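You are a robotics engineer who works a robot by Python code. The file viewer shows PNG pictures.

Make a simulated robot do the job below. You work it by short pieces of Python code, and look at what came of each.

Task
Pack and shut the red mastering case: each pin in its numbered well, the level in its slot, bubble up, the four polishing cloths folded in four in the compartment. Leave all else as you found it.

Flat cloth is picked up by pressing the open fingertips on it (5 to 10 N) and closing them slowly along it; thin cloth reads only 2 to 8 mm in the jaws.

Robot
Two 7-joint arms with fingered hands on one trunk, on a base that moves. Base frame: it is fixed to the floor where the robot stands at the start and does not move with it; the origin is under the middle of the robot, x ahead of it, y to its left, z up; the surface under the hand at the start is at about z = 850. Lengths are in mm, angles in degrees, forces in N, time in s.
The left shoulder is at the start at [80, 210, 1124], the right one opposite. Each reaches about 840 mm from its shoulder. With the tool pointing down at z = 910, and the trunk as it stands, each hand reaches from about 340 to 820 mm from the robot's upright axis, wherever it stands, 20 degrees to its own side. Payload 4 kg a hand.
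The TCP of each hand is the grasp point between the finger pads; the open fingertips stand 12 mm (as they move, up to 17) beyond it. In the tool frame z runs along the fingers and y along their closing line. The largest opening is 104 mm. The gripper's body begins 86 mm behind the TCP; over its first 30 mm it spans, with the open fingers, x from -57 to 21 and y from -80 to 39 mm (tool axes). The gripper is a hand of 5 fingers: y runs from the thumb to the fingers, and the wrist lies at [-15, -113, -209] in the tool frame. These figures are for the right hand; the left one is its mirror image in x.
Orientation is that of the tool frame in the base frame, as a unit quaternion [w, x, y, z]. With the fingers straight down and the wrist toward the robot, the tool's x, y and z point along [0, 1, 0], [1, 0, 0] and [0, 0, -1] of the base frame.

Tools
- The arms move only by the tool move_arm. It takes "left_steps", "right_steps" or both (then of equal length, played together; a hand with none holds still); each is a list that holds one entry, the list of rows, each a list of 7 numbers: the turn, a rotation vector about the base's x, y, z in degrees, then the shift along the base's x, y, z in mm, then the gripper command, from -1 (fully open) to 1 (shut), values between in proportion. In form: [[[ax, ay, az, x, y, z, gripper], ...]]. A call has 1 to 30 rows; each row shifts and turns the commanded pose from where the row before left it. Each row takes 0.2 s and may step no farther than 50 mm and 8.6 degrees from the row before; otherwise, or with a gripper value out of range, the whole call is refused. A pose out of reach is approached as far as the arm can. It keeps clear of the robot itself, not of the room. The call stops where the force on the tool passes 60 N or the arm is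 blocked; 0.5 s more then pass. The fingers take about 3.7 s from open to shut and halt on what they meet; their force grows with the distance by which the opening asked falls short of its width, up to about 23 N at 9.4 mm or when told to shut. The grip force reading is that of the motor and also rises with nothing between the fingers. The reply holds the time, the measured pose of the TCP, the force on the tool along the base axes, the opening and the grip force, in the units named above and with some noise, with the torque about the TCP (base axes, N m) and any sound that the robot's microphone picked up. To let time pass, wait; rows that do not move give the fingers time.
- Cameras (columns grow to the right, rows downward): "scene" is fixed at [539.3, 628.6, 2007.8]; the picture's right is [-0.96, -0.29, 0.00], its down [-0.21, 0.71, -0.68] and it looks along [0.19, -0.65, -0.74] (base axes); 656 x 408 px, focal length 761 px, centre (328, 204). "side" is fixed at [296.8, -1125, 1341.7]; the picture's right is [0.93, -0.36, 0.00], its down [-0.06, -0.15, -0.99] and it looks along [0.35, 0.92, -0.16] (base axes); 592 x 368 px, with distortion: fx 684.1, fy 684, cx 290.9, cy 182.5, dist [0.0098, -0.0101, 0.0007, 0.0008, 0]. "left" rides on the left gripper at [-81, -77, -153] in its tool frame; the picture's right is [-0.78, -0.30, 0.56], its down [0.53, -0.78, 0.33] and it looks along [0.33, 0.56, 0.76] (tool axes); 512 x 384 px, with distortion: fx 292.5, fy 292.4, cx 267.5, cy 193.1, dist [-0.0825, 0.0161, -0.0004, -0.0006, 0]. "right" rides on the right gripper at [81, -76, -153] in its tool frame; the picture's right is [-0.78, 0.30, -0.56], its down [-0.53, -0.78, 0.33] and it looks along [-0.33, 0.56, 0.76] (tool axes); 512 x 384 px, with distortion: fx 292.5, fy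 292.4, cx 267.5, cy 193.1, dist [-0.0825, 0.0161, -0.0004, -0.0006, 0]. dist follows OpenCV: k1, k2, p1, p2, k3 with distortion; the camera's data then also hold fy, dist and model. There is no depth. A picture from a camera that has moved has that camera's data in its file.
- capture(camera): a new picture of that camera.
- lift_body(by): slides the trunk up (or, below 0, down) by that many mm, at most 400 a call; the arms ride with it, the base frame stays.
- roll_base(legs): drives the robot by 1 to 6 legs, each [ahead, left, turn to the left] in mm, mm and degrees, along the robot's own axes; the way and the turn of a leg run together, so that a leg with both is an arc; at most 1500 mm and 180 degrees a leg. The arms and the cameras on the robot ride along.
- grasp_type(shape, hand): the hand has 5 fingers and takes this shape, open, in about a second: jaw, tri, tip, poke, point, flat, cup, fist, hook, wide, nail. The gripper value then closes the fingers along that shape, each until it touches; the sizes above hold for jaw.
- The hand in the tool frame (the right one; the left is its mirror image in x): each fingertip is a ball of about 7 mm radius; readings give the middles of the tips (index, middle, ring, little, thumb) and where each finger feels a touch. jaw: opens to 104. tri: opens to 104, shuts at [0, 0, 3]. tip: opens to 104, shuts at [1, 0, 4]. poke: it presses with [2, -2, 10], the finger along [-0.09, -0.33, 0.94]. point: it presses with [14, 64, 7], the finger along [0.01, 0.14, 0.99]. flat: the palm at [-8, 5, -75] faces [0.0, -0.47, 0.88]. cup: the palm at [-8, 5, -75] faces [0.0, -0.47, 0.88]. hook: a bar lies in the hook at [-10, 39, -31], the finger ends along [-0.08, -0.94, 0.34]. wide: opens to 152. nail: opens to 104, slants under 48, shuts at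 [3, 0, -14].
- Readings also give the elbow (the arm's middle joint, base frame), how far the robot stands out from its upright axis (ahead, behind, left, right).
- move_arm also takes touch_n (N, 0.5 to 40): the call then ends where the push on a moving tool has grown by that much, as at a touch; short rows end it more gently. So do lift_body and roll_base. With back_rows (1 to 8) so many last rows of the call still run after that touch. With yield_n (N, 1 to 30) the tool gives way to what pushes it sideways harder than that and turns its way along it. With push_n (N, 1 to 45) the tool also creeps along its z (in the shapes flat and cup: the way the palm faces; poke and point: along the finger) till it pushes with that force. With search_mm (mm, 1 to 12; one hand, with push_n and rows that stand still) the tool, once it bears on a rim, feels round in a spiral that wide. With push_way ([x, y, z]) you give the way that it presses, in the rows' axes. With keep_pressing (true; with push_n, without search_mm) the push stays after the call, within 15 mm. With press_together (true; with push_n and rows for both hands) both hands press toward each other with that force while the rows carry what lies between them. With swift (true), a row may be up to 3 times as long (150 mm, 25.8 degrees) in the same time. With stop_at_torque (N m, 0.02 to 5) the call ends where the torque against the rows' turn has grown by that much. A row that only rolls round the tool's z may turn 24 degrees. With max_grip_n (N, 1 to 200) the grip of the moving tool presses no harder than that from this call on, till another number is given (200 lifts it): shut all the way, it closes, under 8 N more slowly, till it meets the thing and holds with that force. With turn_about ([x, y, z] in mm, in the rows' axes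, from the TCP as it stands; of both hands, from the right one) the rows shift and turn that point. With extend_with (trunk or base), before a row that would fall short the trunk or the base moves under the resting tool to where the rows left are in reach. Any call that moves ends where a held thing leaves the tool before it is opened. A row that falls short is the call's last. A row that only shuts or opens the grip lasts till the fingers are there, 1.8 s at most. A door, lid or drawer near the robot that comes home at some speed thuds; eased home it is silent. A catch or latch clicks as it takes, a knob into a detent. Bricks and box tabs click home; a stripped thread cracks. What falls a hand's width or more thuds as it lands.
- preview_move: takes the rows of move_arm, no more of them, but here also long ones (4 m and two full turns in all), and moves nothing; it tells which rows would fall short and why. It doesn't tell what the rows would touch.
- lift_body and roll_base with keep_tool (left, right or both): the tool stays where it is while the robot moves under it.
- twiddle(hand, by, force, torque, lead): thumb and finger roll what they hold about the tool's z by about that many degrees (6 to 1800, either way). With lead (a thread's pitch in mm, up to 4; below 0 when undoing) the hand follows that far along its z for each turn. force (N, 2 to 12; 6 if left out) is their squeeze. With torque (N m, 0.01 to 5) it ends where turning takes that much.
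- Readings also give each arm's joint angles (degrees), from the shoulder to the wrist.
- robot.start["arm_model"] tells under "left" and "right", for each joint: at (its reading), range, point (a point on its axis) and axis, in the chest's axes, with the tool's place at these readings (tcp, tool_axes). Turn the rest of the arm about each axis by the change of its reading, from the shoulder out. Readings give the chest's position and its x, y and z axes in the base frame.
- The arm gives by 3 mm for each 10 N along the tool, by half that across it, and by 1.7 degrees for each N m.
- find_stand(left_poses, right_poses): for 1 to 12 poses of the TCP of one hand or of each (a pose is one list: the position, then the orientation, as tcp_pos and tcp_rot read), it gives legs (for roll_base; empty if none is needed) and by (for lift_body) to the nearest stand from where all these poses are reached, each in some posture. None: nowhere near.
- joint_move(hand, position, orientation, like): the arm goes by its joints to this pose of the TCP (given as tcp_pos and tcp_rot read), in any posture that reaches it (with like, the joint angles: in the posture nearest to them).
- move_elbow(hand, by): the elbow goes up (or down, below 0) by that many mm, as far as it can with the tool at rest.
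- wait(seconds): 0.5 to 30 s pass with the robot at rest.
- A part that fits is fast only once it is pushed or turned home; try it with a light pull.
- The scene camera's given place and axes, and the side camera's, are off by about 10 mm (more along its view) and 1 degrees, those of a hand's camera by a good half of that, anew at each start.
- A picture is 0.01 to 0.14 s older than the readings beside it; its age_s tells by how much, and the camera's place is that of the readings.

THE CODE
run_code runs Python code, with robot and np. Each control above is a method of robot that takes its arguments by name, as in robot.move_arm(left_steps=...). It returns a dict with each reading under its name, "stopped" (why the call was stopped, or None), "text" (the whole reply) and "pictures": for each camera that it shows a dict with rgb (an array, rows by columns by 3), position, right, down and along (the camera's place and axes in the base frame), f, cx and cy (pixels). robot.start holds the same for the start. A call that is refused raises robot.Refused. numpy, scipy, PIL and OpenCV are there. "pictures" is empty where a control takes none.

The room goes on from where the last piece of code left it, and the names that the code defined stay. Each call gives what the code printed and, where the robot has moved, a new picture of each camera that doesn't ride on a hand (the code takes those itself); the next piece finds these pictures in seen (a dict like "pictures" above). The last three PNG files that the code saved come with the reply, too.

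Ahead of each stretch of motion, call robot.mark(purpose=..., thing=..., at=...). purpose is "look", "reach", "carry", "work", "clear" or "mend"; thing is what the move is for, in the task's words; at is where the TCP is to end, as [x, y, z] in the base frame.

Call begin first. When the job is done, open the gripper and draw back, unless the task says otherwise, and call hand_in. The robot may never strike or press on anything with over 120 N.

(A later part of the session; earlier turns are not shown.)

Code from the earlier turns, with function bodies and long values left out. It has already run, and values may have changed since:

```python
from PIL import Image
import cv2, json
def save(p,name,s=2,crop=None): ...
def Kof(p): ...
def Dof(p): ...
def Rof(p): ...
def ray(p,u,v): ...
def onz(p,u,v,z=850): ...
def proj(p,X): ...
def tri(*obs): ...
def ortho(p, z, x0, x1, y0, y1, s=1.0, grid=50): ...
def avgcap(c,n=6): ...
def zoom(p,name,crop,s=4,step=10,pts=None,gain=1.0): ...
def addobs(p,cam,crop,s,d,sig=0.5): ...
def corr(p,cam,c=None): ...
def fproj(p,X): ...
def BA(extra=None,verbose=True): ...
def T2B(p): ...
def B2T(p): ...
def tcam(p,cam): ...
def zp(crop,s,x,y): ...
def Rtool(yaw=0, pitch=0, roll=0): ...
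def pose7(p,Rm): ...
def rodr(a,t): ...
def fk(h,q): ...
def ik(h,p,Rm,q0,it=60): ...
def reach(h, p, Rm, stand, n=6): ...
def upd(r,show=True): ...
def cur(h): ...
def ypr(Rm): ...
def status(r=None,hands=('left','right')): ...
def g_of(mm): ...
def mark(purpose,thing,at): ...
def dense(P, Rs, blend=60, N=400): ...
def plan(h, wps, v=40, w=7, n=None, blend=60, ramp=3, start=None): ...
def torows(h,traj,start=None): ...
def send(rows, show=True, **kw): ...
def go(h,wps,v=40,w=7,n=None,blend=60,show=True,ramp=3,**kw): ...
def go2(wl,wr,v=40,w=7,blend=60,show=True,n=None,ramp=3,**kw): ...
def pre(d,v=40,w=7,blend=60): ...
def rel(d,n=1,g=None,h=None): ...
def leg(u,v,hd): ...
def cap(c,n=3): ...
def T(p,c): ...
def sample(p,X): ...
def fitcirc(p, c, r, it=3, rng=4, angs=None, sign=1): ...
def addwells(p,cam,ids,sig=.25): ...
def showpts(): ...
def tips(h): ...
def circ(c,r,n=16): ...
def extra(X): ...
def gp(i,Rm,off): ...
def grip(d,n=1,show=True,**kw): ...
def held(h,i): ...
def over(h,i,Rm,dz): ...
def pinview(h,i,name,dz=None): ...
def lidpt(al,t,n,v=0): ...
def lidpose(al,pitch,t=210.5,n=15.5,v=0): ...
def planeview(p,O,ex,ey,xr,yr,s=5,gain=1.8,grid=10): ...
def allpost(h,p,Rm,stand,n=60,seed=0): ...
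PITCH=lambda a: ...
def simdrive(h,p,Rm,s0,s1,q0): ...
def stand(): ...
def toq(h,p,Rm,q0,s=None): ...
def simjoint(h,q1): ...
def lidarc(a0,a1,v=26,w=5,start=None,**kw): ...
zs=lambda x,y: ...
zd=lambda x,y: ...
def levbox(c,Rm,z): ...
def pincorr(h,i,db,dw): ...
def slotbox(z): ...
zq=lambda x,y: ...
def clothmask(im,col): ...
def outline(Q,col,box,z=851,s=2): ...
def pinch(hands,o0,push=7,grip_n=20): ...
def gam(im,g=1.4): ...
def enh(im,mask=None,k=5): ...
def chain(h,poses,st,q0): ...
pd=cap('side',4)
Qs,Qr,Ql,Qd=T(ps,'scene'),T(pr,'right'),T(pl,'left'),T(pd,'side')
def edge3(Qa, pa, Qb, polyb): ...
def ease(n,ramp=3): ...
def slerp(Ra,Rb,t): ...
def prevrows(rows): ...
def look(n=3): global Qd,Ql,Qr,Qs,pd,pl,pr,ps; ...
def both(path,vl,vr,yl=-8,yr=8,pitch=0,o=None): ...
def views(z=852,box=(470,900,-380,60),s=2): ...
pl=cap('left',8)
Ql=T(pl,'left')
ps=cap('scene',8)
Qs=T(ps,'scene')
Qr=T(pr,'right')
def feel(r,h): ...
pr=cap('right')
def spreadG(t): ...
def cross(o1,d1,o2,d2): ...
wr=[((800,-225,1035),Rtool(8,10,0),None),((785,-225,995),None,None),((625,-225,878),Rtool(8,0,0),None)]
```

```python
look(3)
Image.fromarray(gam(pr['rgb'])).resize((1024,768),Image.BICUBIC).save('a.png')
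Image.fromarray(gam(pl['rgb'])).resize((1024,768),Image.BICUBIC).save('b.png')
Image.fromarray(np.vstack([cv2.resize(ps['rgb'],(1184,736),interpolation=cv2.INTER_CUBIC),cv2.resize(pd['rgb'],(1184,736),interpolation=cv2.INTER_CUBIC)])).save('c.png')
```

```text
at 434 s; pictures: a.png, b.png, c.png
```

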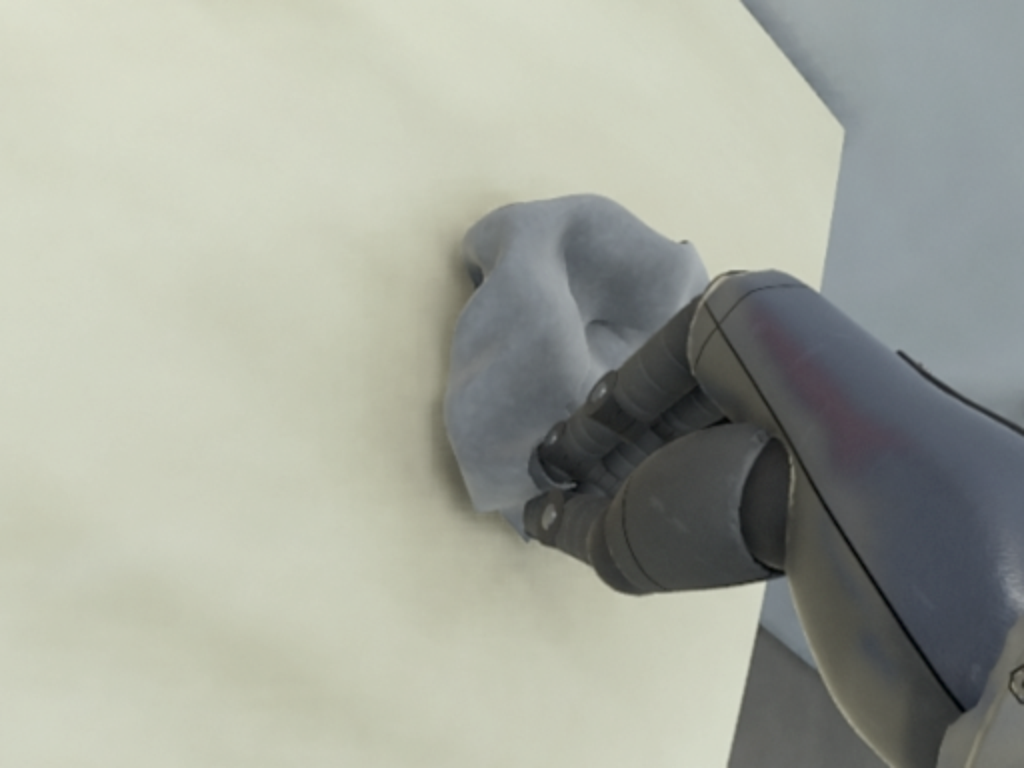

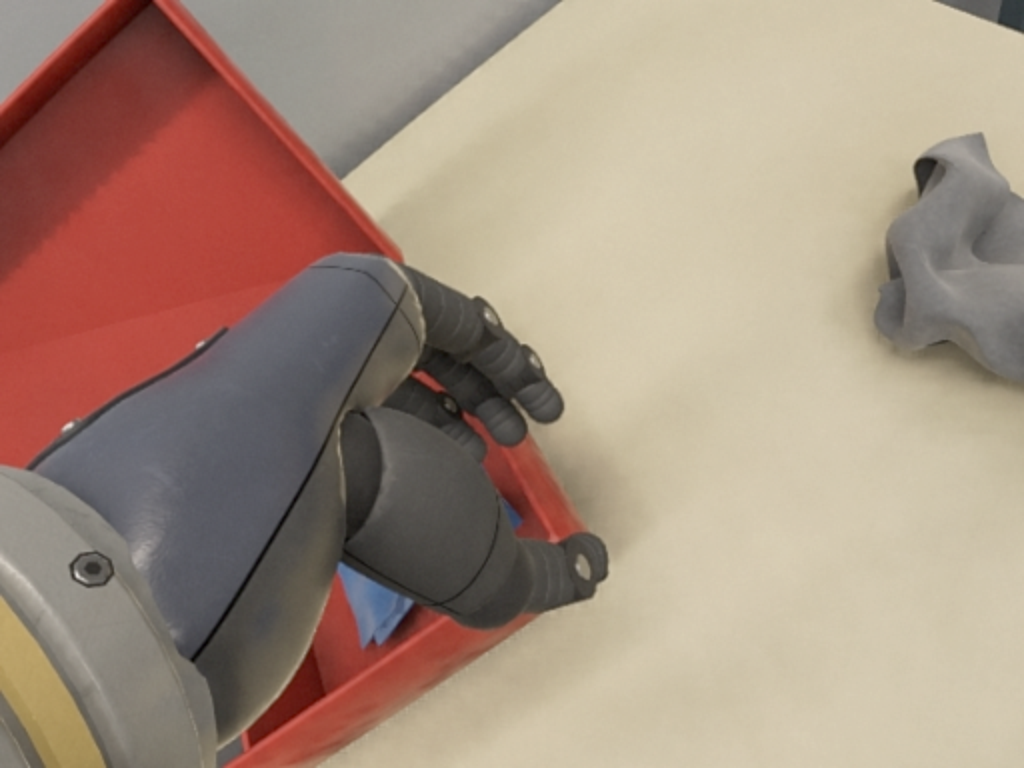

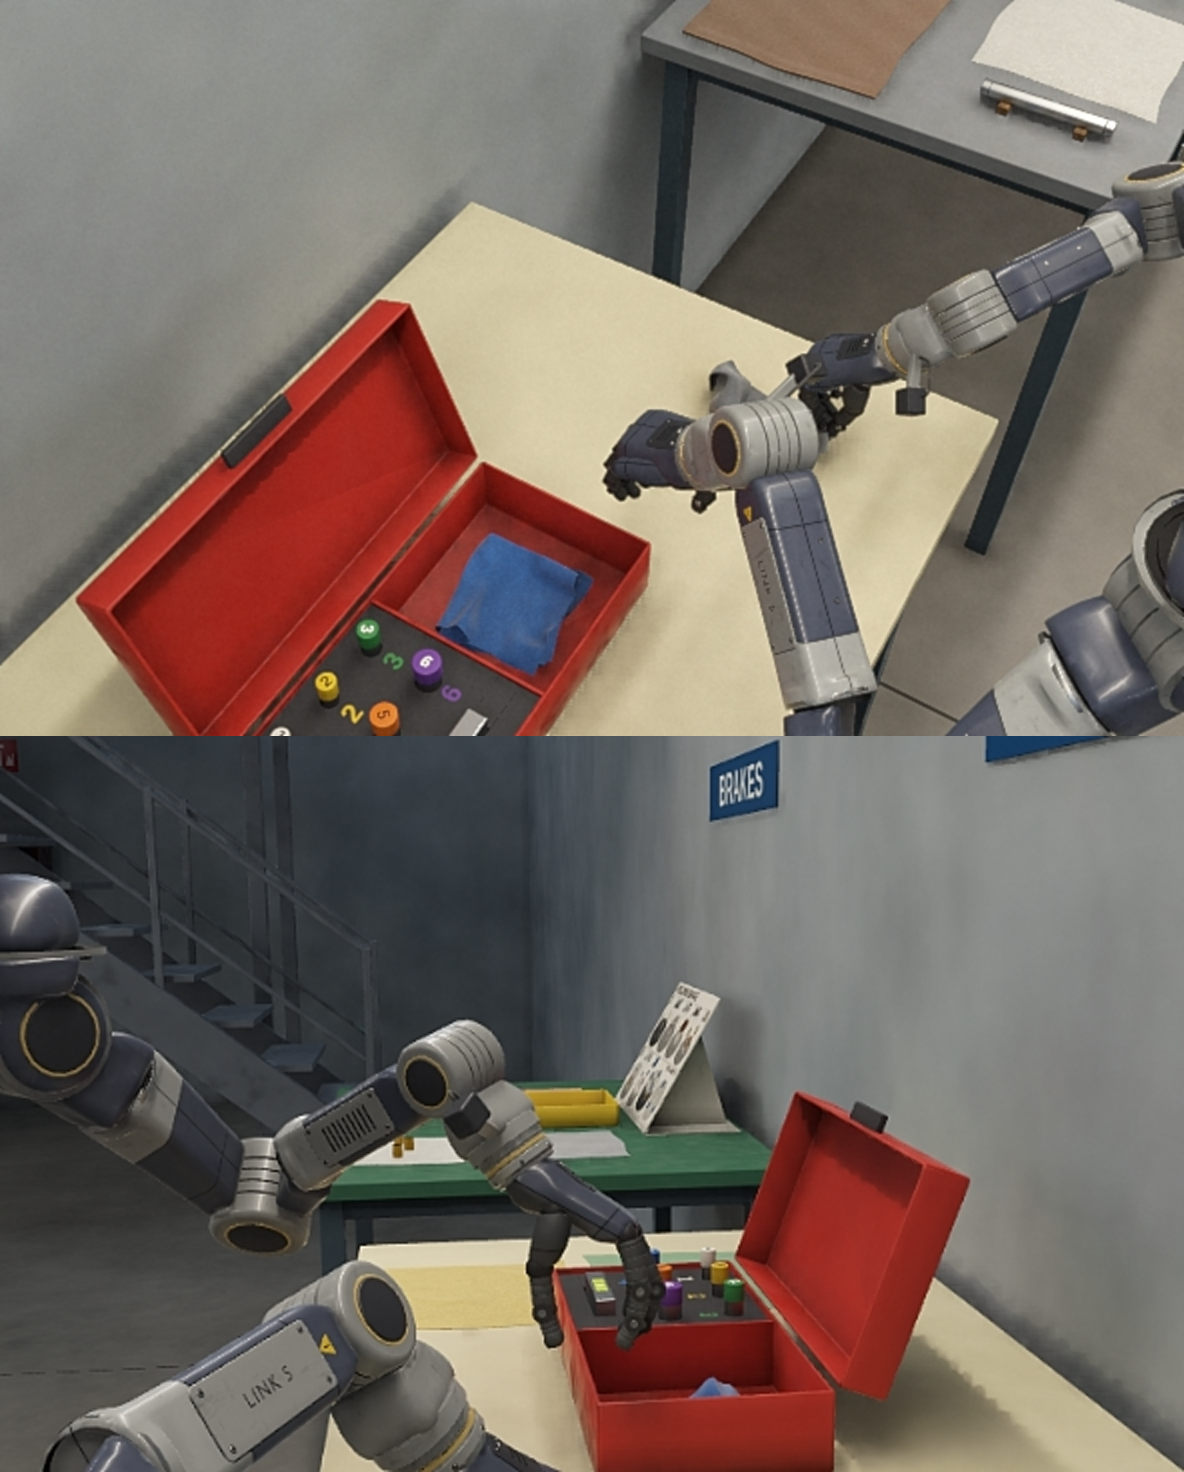

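```python
look(6)
zoom(pr,'a.png',(210,190,330,300),8,gain=1.6)
zoom(pr,'b.png',(200,80,380,290),5,gain=1.3)
zoom(pl,'c.png',(410,50,512,210),6,gain=1.3)
print(tips('right'))
```

```text
[[ 628.8 -221.4  873.4]
 [ 624.3 -237.7  874.3]
 [ 627.9 -252.3  878. ]
 [ 631.  -267.5  889.9]
 [ 617.2 -229.1  875.7]]
at 434 s; pictures: a.png, b.png, c.png
```

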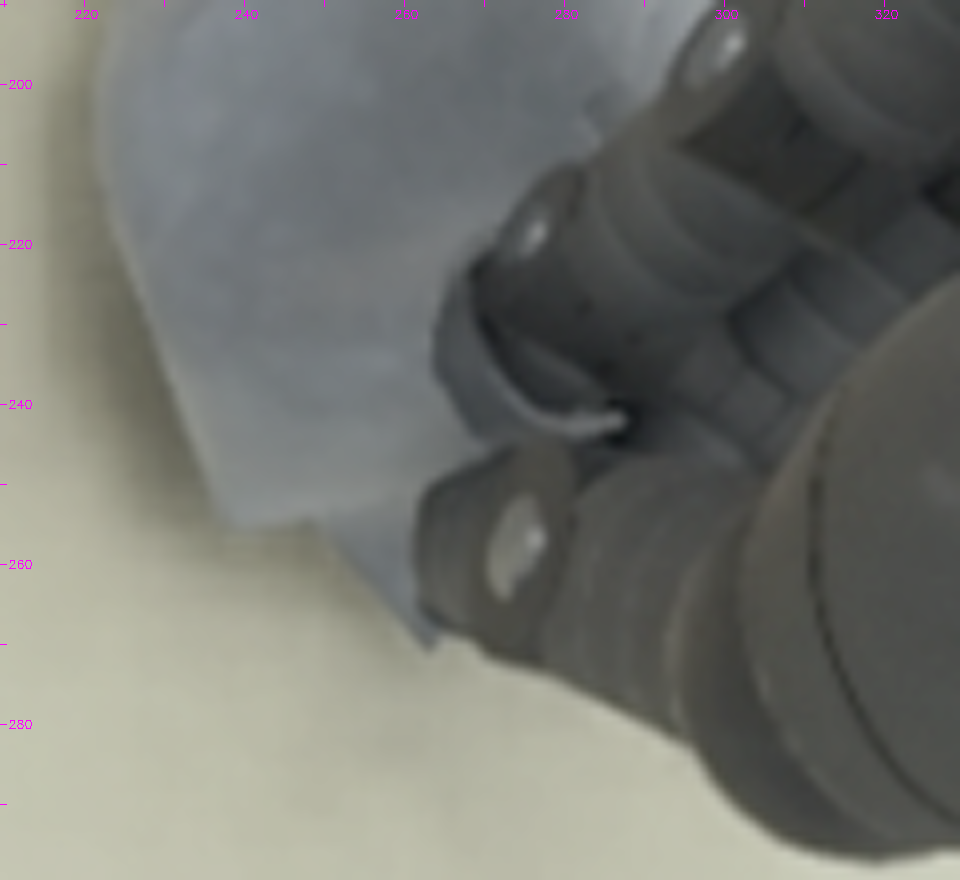

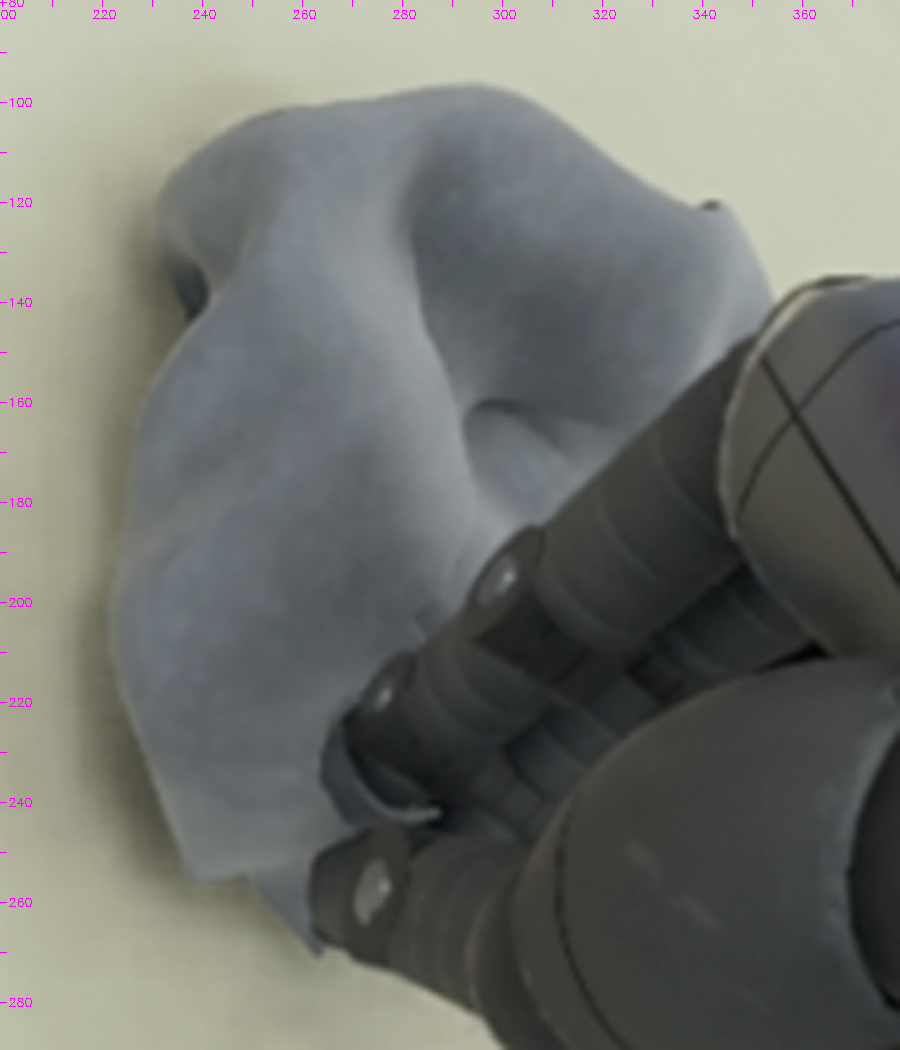

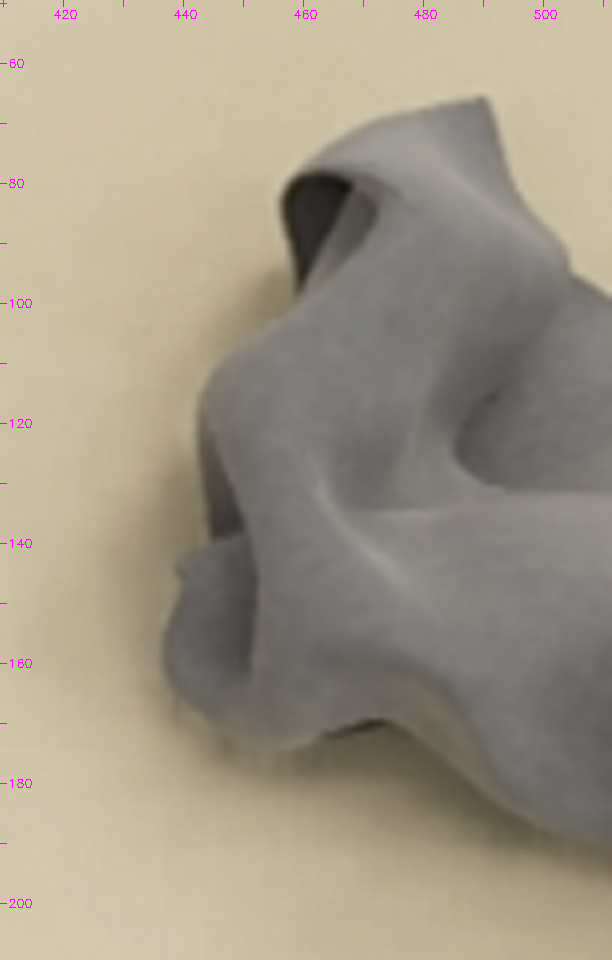

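```python
wl=[((670,-50,1050),Rtool(-8,0,-35),36)]
wr=[((650,-210,1000),Rtool(8,0,10),None),((665,-190,1080),Rtool(8,0,30),None)]
pre({'left':wl,'right':wr},v=30)
mark('mend','grey polishing cloth',(665,-190,1080))
r=go2(wl,wr,v=30)
look(5)
Image.fromarray(gam(pr['rgb'])).resize((1024,768),Image.BICUBIC).save('a.png')
Image.fromarray(gam(pl['rgb'])).resize((1024,768),Image.BICUBIC).save('b.png')
Image.fromarray(np.vstack([cv2.resize(ps['rgb'],(1184,736),interpolation=cv2.INTER_CUBIC),cv2.resize(pd['rgb'],(1184,736),interpolation=cv2.INTER_CUBIC)])).save('c.png')
```

```text
10 rows: every row is in reach
left fingertips at the last pose, as now bent (base frame): [[658.0, -235.0, 1050.0], [663.0, -222.0, 1040.0], [669.0, -207.0, 1033.0], [680.0, -190.0, 1035.0], [609.0, -209.0, 1048.0]]
right fingertips at the last pose, as now bent (base frame): [[602.0, -348.0, 1077.0], [593.0, -360.0, 1071.0], [593.0, -376.0, 1066.0], [592.0, -395.0, 1069.0], [589.0, -352.0, 1076.0]]
  > left joints allow a turn about the tool's z of: [190.0, -160.0]
  > right joints allow a turn about the tool's z of: [160.0, -190.0]
t 436.4 base [ 172.4 -112.8] 0.1 chest z 1231.8
  l [ 670.3  -50.4 1049.8] [ -8.   -0.2 -35.1] F [ 1.3 -0.3  1. ] gap 35.0 gf 0.0 elb [ 401.  257. 1028.] q [43, 49, -57, 107, 57, -77, 44]
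  r [ 665.2 -190.1 1080.3] [ 7.9  0.1 29.9] F [ 0.8 -0.1  0.9] gap 0.0 gf 15.3 elb [ 420. -538. 1107.] q [48, 67, -66, 109, 65, -73, 53]
at 437 s; pictures: scene, side, a.png, b.png, c.png
```

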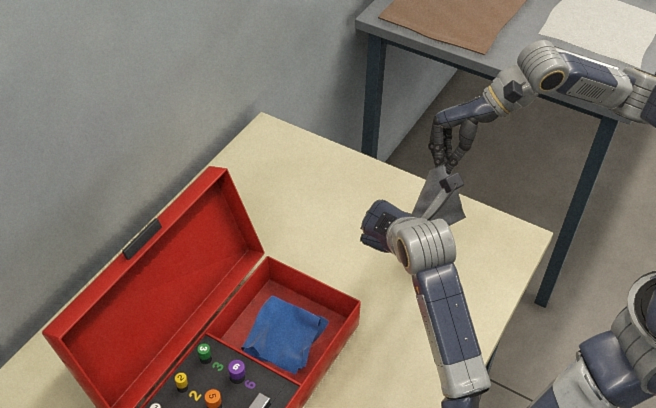

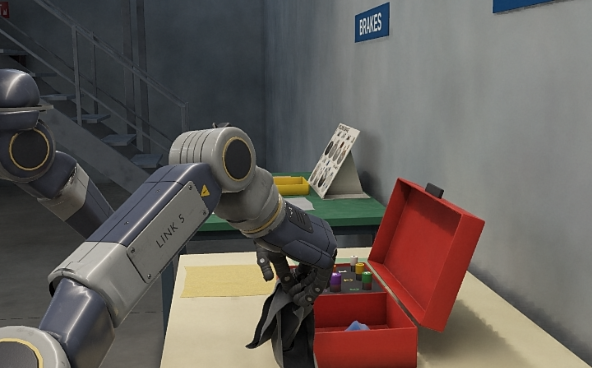

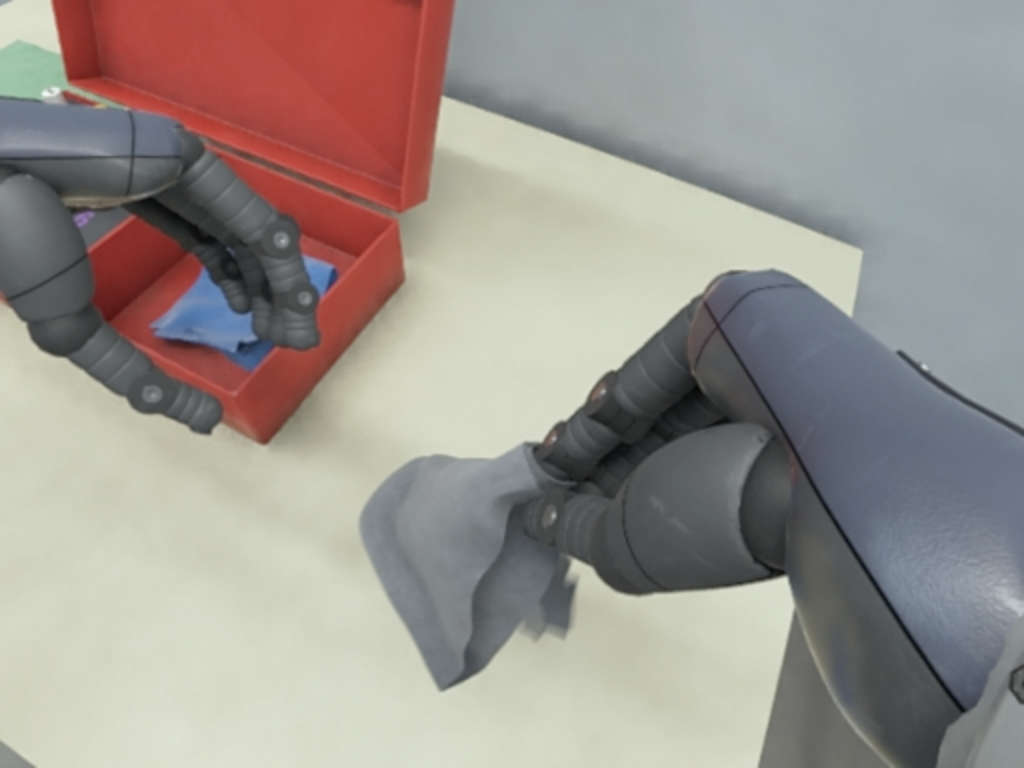

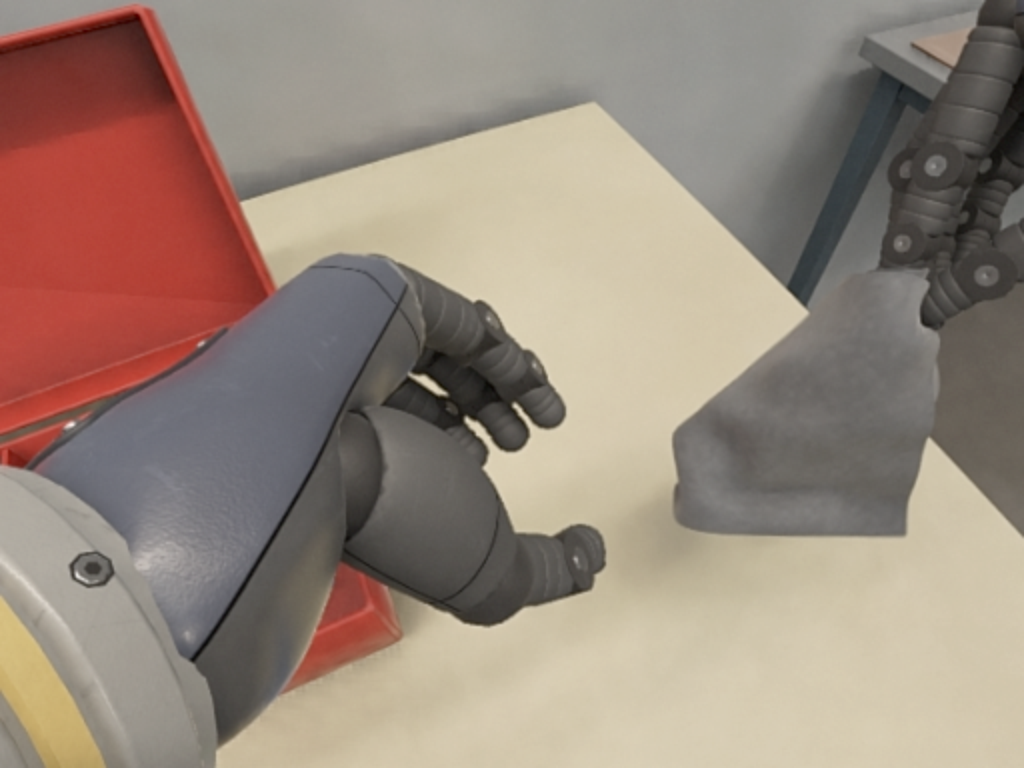

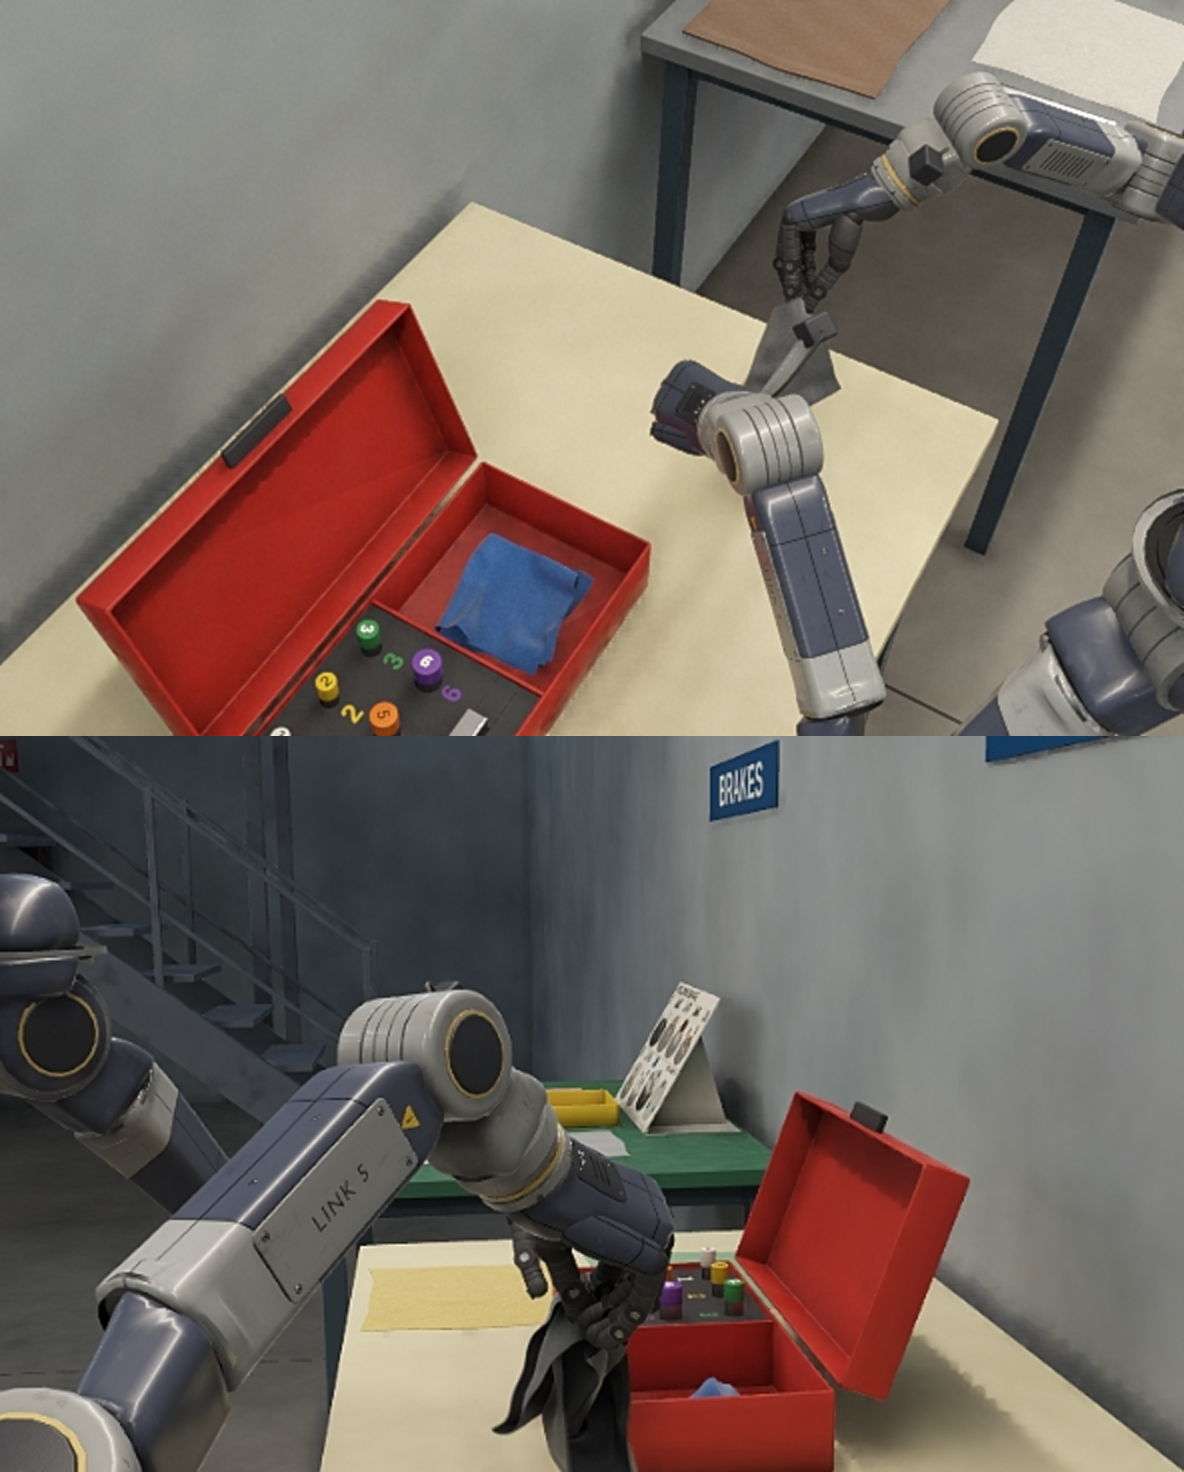

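```python
import time
time.sleep(1.0)
look(6)
zoom(pr,'a.png',(165,205,305,355),7,gain=1.3)
zoom(pl,'b.png',(325,110,495,280),6,gain=1.4)
zoom(pd,'c.png',(230,260,350,368),8,gain=2.2)
```

```text
at 439 s; pictures: a.png, b.png, c.png
```

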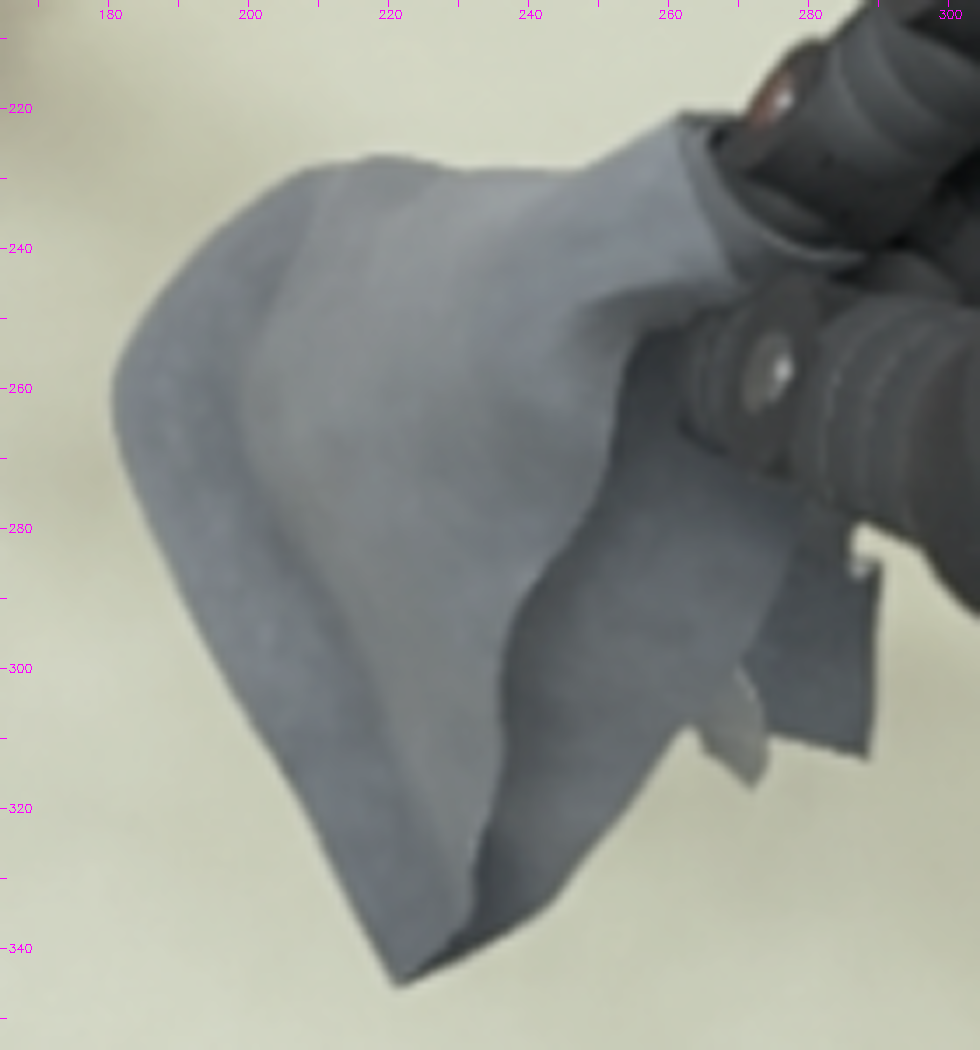

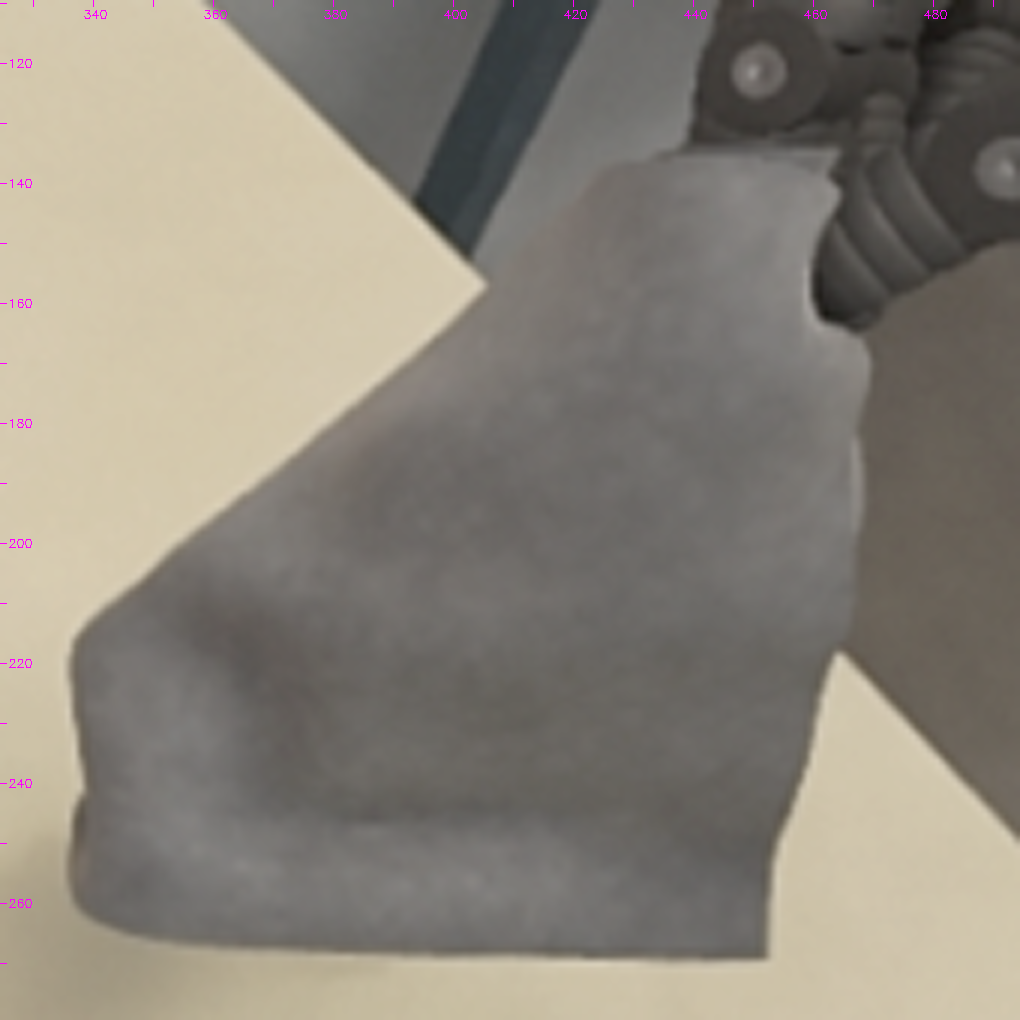

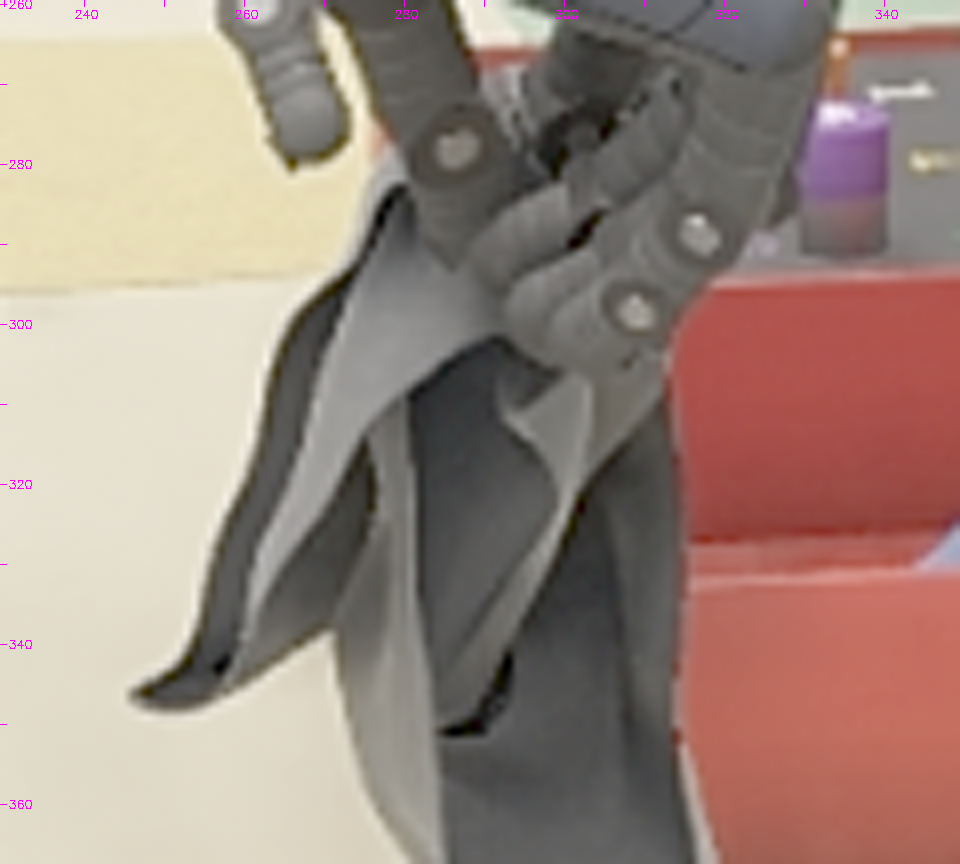

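```python
M,e=tri((Qr,221.5,345),(Ql,452,269));print('lobe',M,e,tri((Qr,221.5,345),(Ql,452,269),(Qd,246,346)))
edgeL=[(463,164),(469,170),(467,185),(466,212),(460,228),(453,252),(452,269)]
for p in [(254,256),(251,273),(244,284),(238,293),(236,310),(232,330)]:
    b=edge3(Qr,p,Ql,edgeL);print(p,np.round(b[1],1),round(b[0],1),np.round(b[2]))
for p in [(190,293),(205,318),(181,262)]:
    b=edge3(Qr,p,Ql,[(337,215),(336,258),(345,265),(400,268),(452,269)]);print('fold',p,np.round(b[1],1),round(b[0],1),np.round(b[2]))
print(tri((Qr,272,317),(Qd,287,351)),tri((Qr,288.5,313),(Qd,287,351)))
print(cur('right')[0])
```

```text
lobe [ 604.2 -181.4  994.5] [0.3, 0.3] (array([ 604.5, -181.7,  993.6]), [0.4, 0.7, 0.6])
(254, 256) [ 651.7 -181.1 1078.3] 1.3 [463. 164.]
(251, 273) [ 644.2 -183.7 1072.2] 0.0 [468. 175.]
(244, 284) [ 638.2 -182.1 1063.8] 0.0 [467. 189.]
(238, 293) [ 632.8 -180.7 1057.5] 0.0 [466. 201.]
(236, 310) [ 625.8 -183.  1039.8] 0.0 [463. 220.]
(232, 330) [ 616.2 -184.7 1011.4] 0.0 [455. 246.]
fold (190, 293) [ 628.1 -136.7  994.4] 0.0 [392. 268.]
fold (205, 318) [ 616.3 -158.9  993.9] 0.1 [421. 268.]
fold (181, 262) [ 651.2 -109.2  979.8] 0.0 [344. 264.]
(array([ 649. , -208.6,  993.6]), [6.4, 6.4]) (array([ 652.4, -219.6,  999.1]), [1.9, 1.9])
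[ 665.2 -190.1 1080.3]
at 439 s; pictures: none, as the robot has not moved
```

```python
outR=[(262,221),(248,229),(230,229),(218,227),(205,231),(192,242),(181,258),(182,272),(190,293)]
for p in [(405,157),(380,180),(355,200),(337,215),(338,240),(336,256),(345,265)]:
    b=edge3(Ql,p,Qr,outR);print(p,np.round(b[1],1),round(b[0],1),np.round(b[2]))
zoom(ps,'a.png',(395,150,485,240),10,gain=1.5)
for X in [(651,-109,980),(690,-115,985),(604,-181,994)]: print(np.round(proj(Qs,np.array([X],float))),np.round(proj(Qd,np.array([X],float))))
```

```text
(405, 157) [ 683.7 -168.3 1057.5] 0.0 [256. 224.]
(380, 180) [ 686.8 -155.7 1032.3] 0.0 [242. 229.]
(355, 200) [ 687.6 -136.1 1014.3] 0.0 [223. 228.]
(337, 215) [ 689.4 -122.6  996.6] 0.0 [213. 229.]
(338, 240) [ 669.2 -111.5  992.7] 0.1 [192. 242.]
(336, 256) [ 661.2 -107.   979.8] 0.0 [185. 252.]
(345, 265) [ 650.7 -109.8  978.9] 0.0 [181. 263.]
[[424. 237.]] [[277. 333.]]
[[406. 224.]] [[305. 330.]]
[[465. 216.]] [[245. 345.]]
at 439 s; pictures: a.png
```

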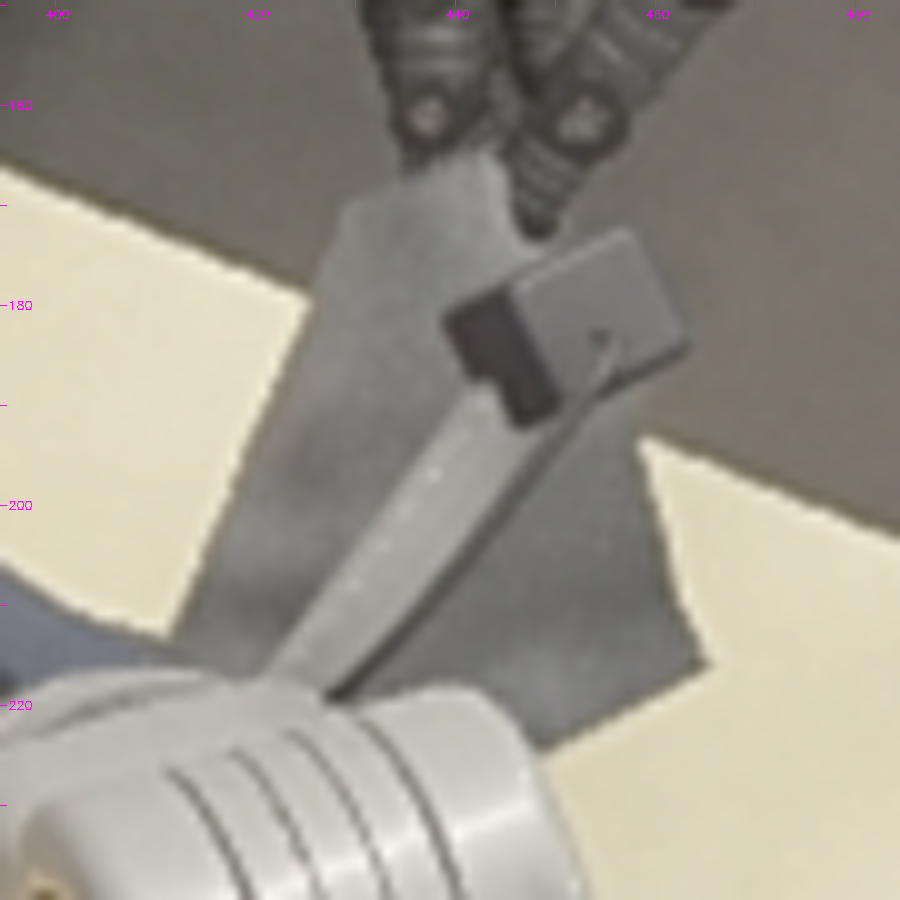

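```python
wl=[((667,-85,1022),Rtool(-8,0,-48),78),((665,-132,990),Rtool(-8,0,-50),None)]
pre({'left':wl},v=16)
mark('mend','grey polishing cloth',(665,-132,990))
r=go('left',wl,v=16,w=5)
look(3)
Image.fromarray(gam(pr['rgb'])).resize((1024,768),Image.BICUBIC).save('a.png')
Image.fromarray(gam(pl['rgb'])).resize((1024,768),Image.BICUBIC).save('b.png')
```

```text
10 rows: every row is in reach
left fingertips at the last pose, as now bent (base frame): [[631.0, -311.0, 992.0], [635.0, -301.0, 979.0], [640.0, -289.0, 968.0], [650.0, -272.0, 965.0], [585.0, -288.0, 988.0]]
  > left joints allow a turn about the tool's z of: [180.0, -150.0]
t 440.9 base [ 172.4 -112.8] 0.1 chest z 1231.4
  l [ 665.1 -131.7  990.3] [ -7.9  -0.1 -49.8] F [1.5 0.2 0.3] gap 78.9 gf 0.0 elb [358. 207. 973.] q [40, 32, -63, 102, 52, -59, 42]
  r [ 665.3 -190.5 1080. ] [ 7.9 -0.  29.8] F [ 0.4 -0.5  1.2] gap 0.0 gf 15.2 elb [ 420. -538. 1106.] q [48, 67, -66, 109, 65, -73, 53]
at 441 s; pictures: scene, side, a.png, b.png
```

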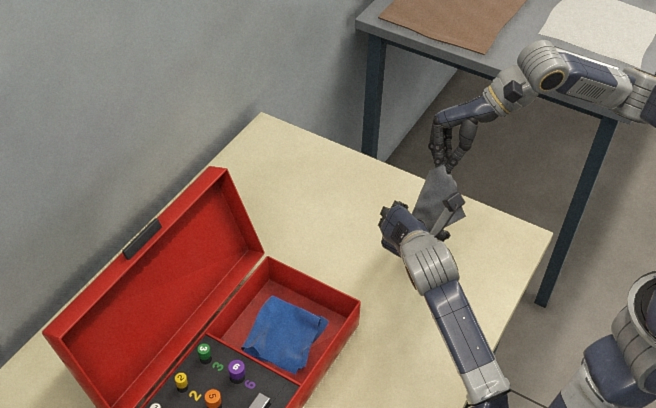

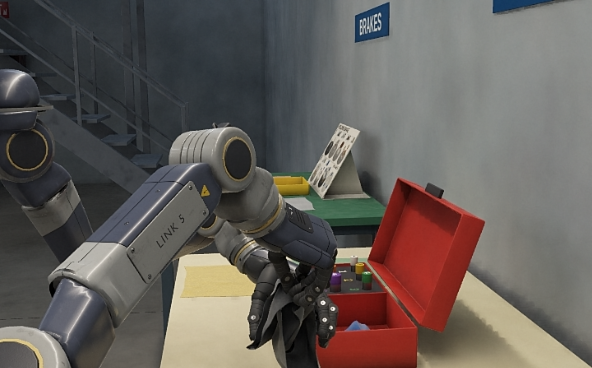

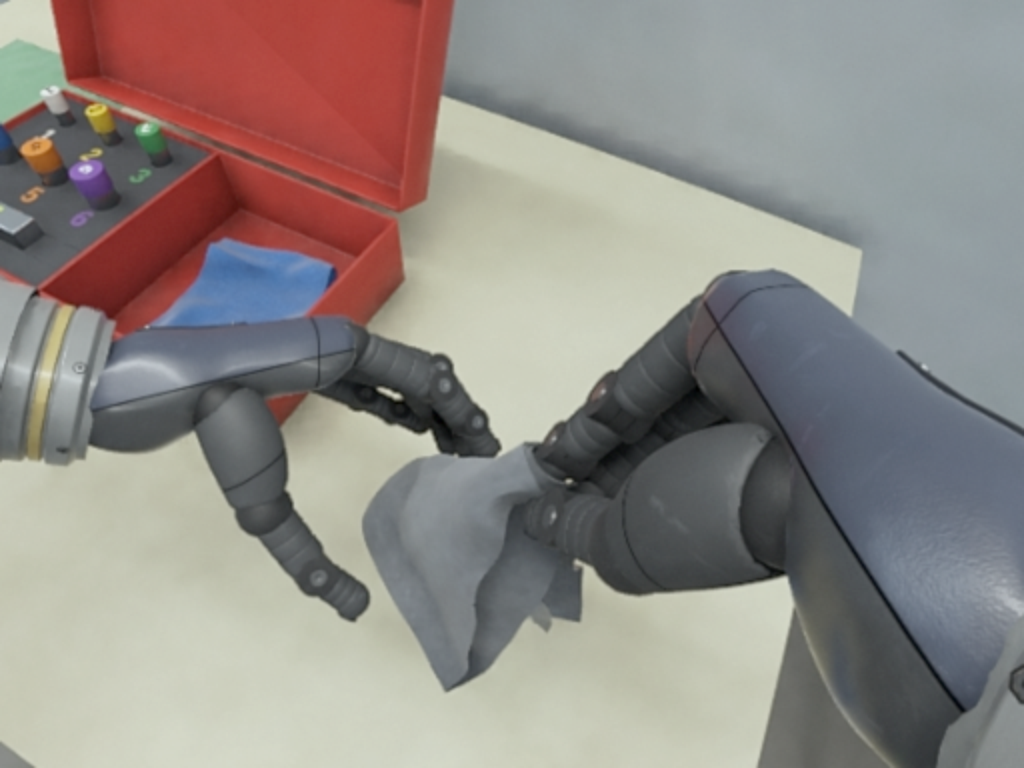

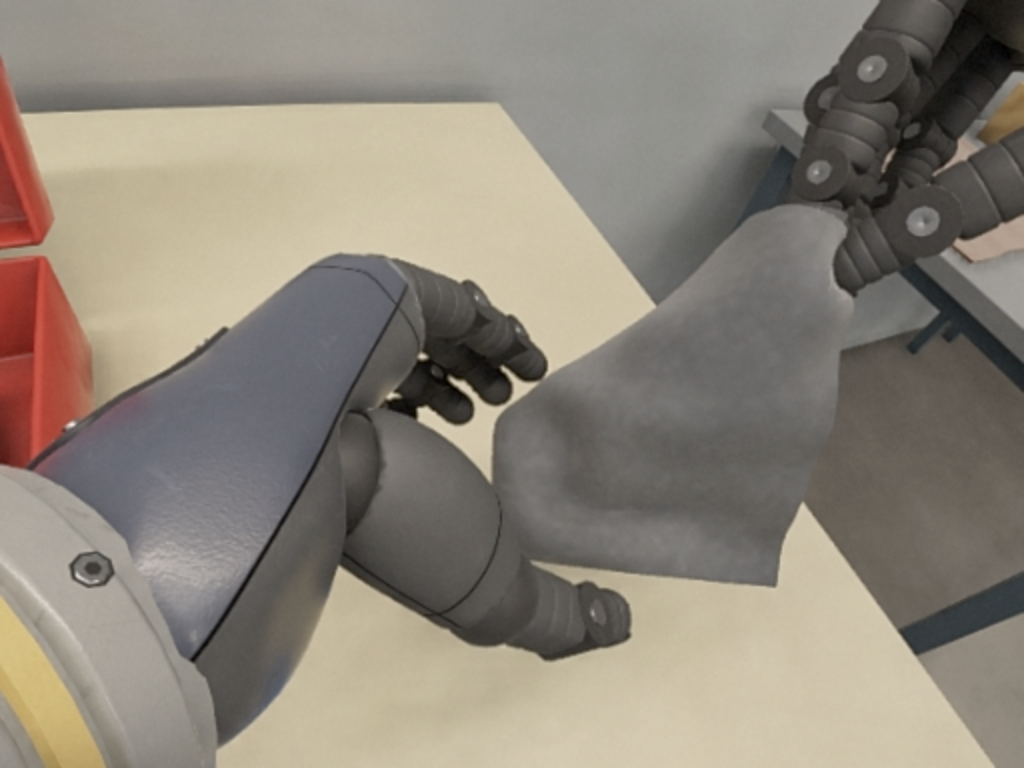

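```python
mark('mend','grey polishing cloth',(665,-137,999))
r=send({'left':rel((0,-5,9),3,1.,'left')+[[0]*6+[1.]]*2},max_grip_n=15)
feel(r,'left')
look(3)
Image.fromarray(gam(pr['rgb'])).resize((1024,768),Image.BICUBIC).save('a.png')
Image.fromarray(gam(pl['rgb'])).resize((1024,768),Image.BICUBIC).save('b.png')
```

```text
> left joints allow a turn about the tool's z of: [180.0, -150.0]
t 442.4 base [ 172.4 -112.8] 0.1 chest z 1231.4
  l [ 665.4 -136.6  999.2] [ -7.9  -0.1 -49.7] F [ 0.6 -1.3  0.6] gap 43.5 gf 0.0 elb [366. 207. 977.] q [38, 34, -62, 103, 51, -60, 44]
  r [ 665.2 -190.4 1080.1] [ 7.9 -0.  29.8] F [ 0.5 -0.3  1.3] gap 0.0 gf 15.0 elb [ 420. -538. 1106.] q [48, 67, -66, 109, 65, -73, 53]
  tips [[-6.1, 28.3, 4.4], [11.0, 26.0, 4.6], [27.9, 28.7, 1.5], [42.8, 27.4, -12.0], [-0.2, -31.5, 2.7]] touch None torque(tool) [-0.2  0.3  0.1] mean F [0.33, -1.37, 0.62]
at 443 s; pictures: scene, side, a.png, b.png
```

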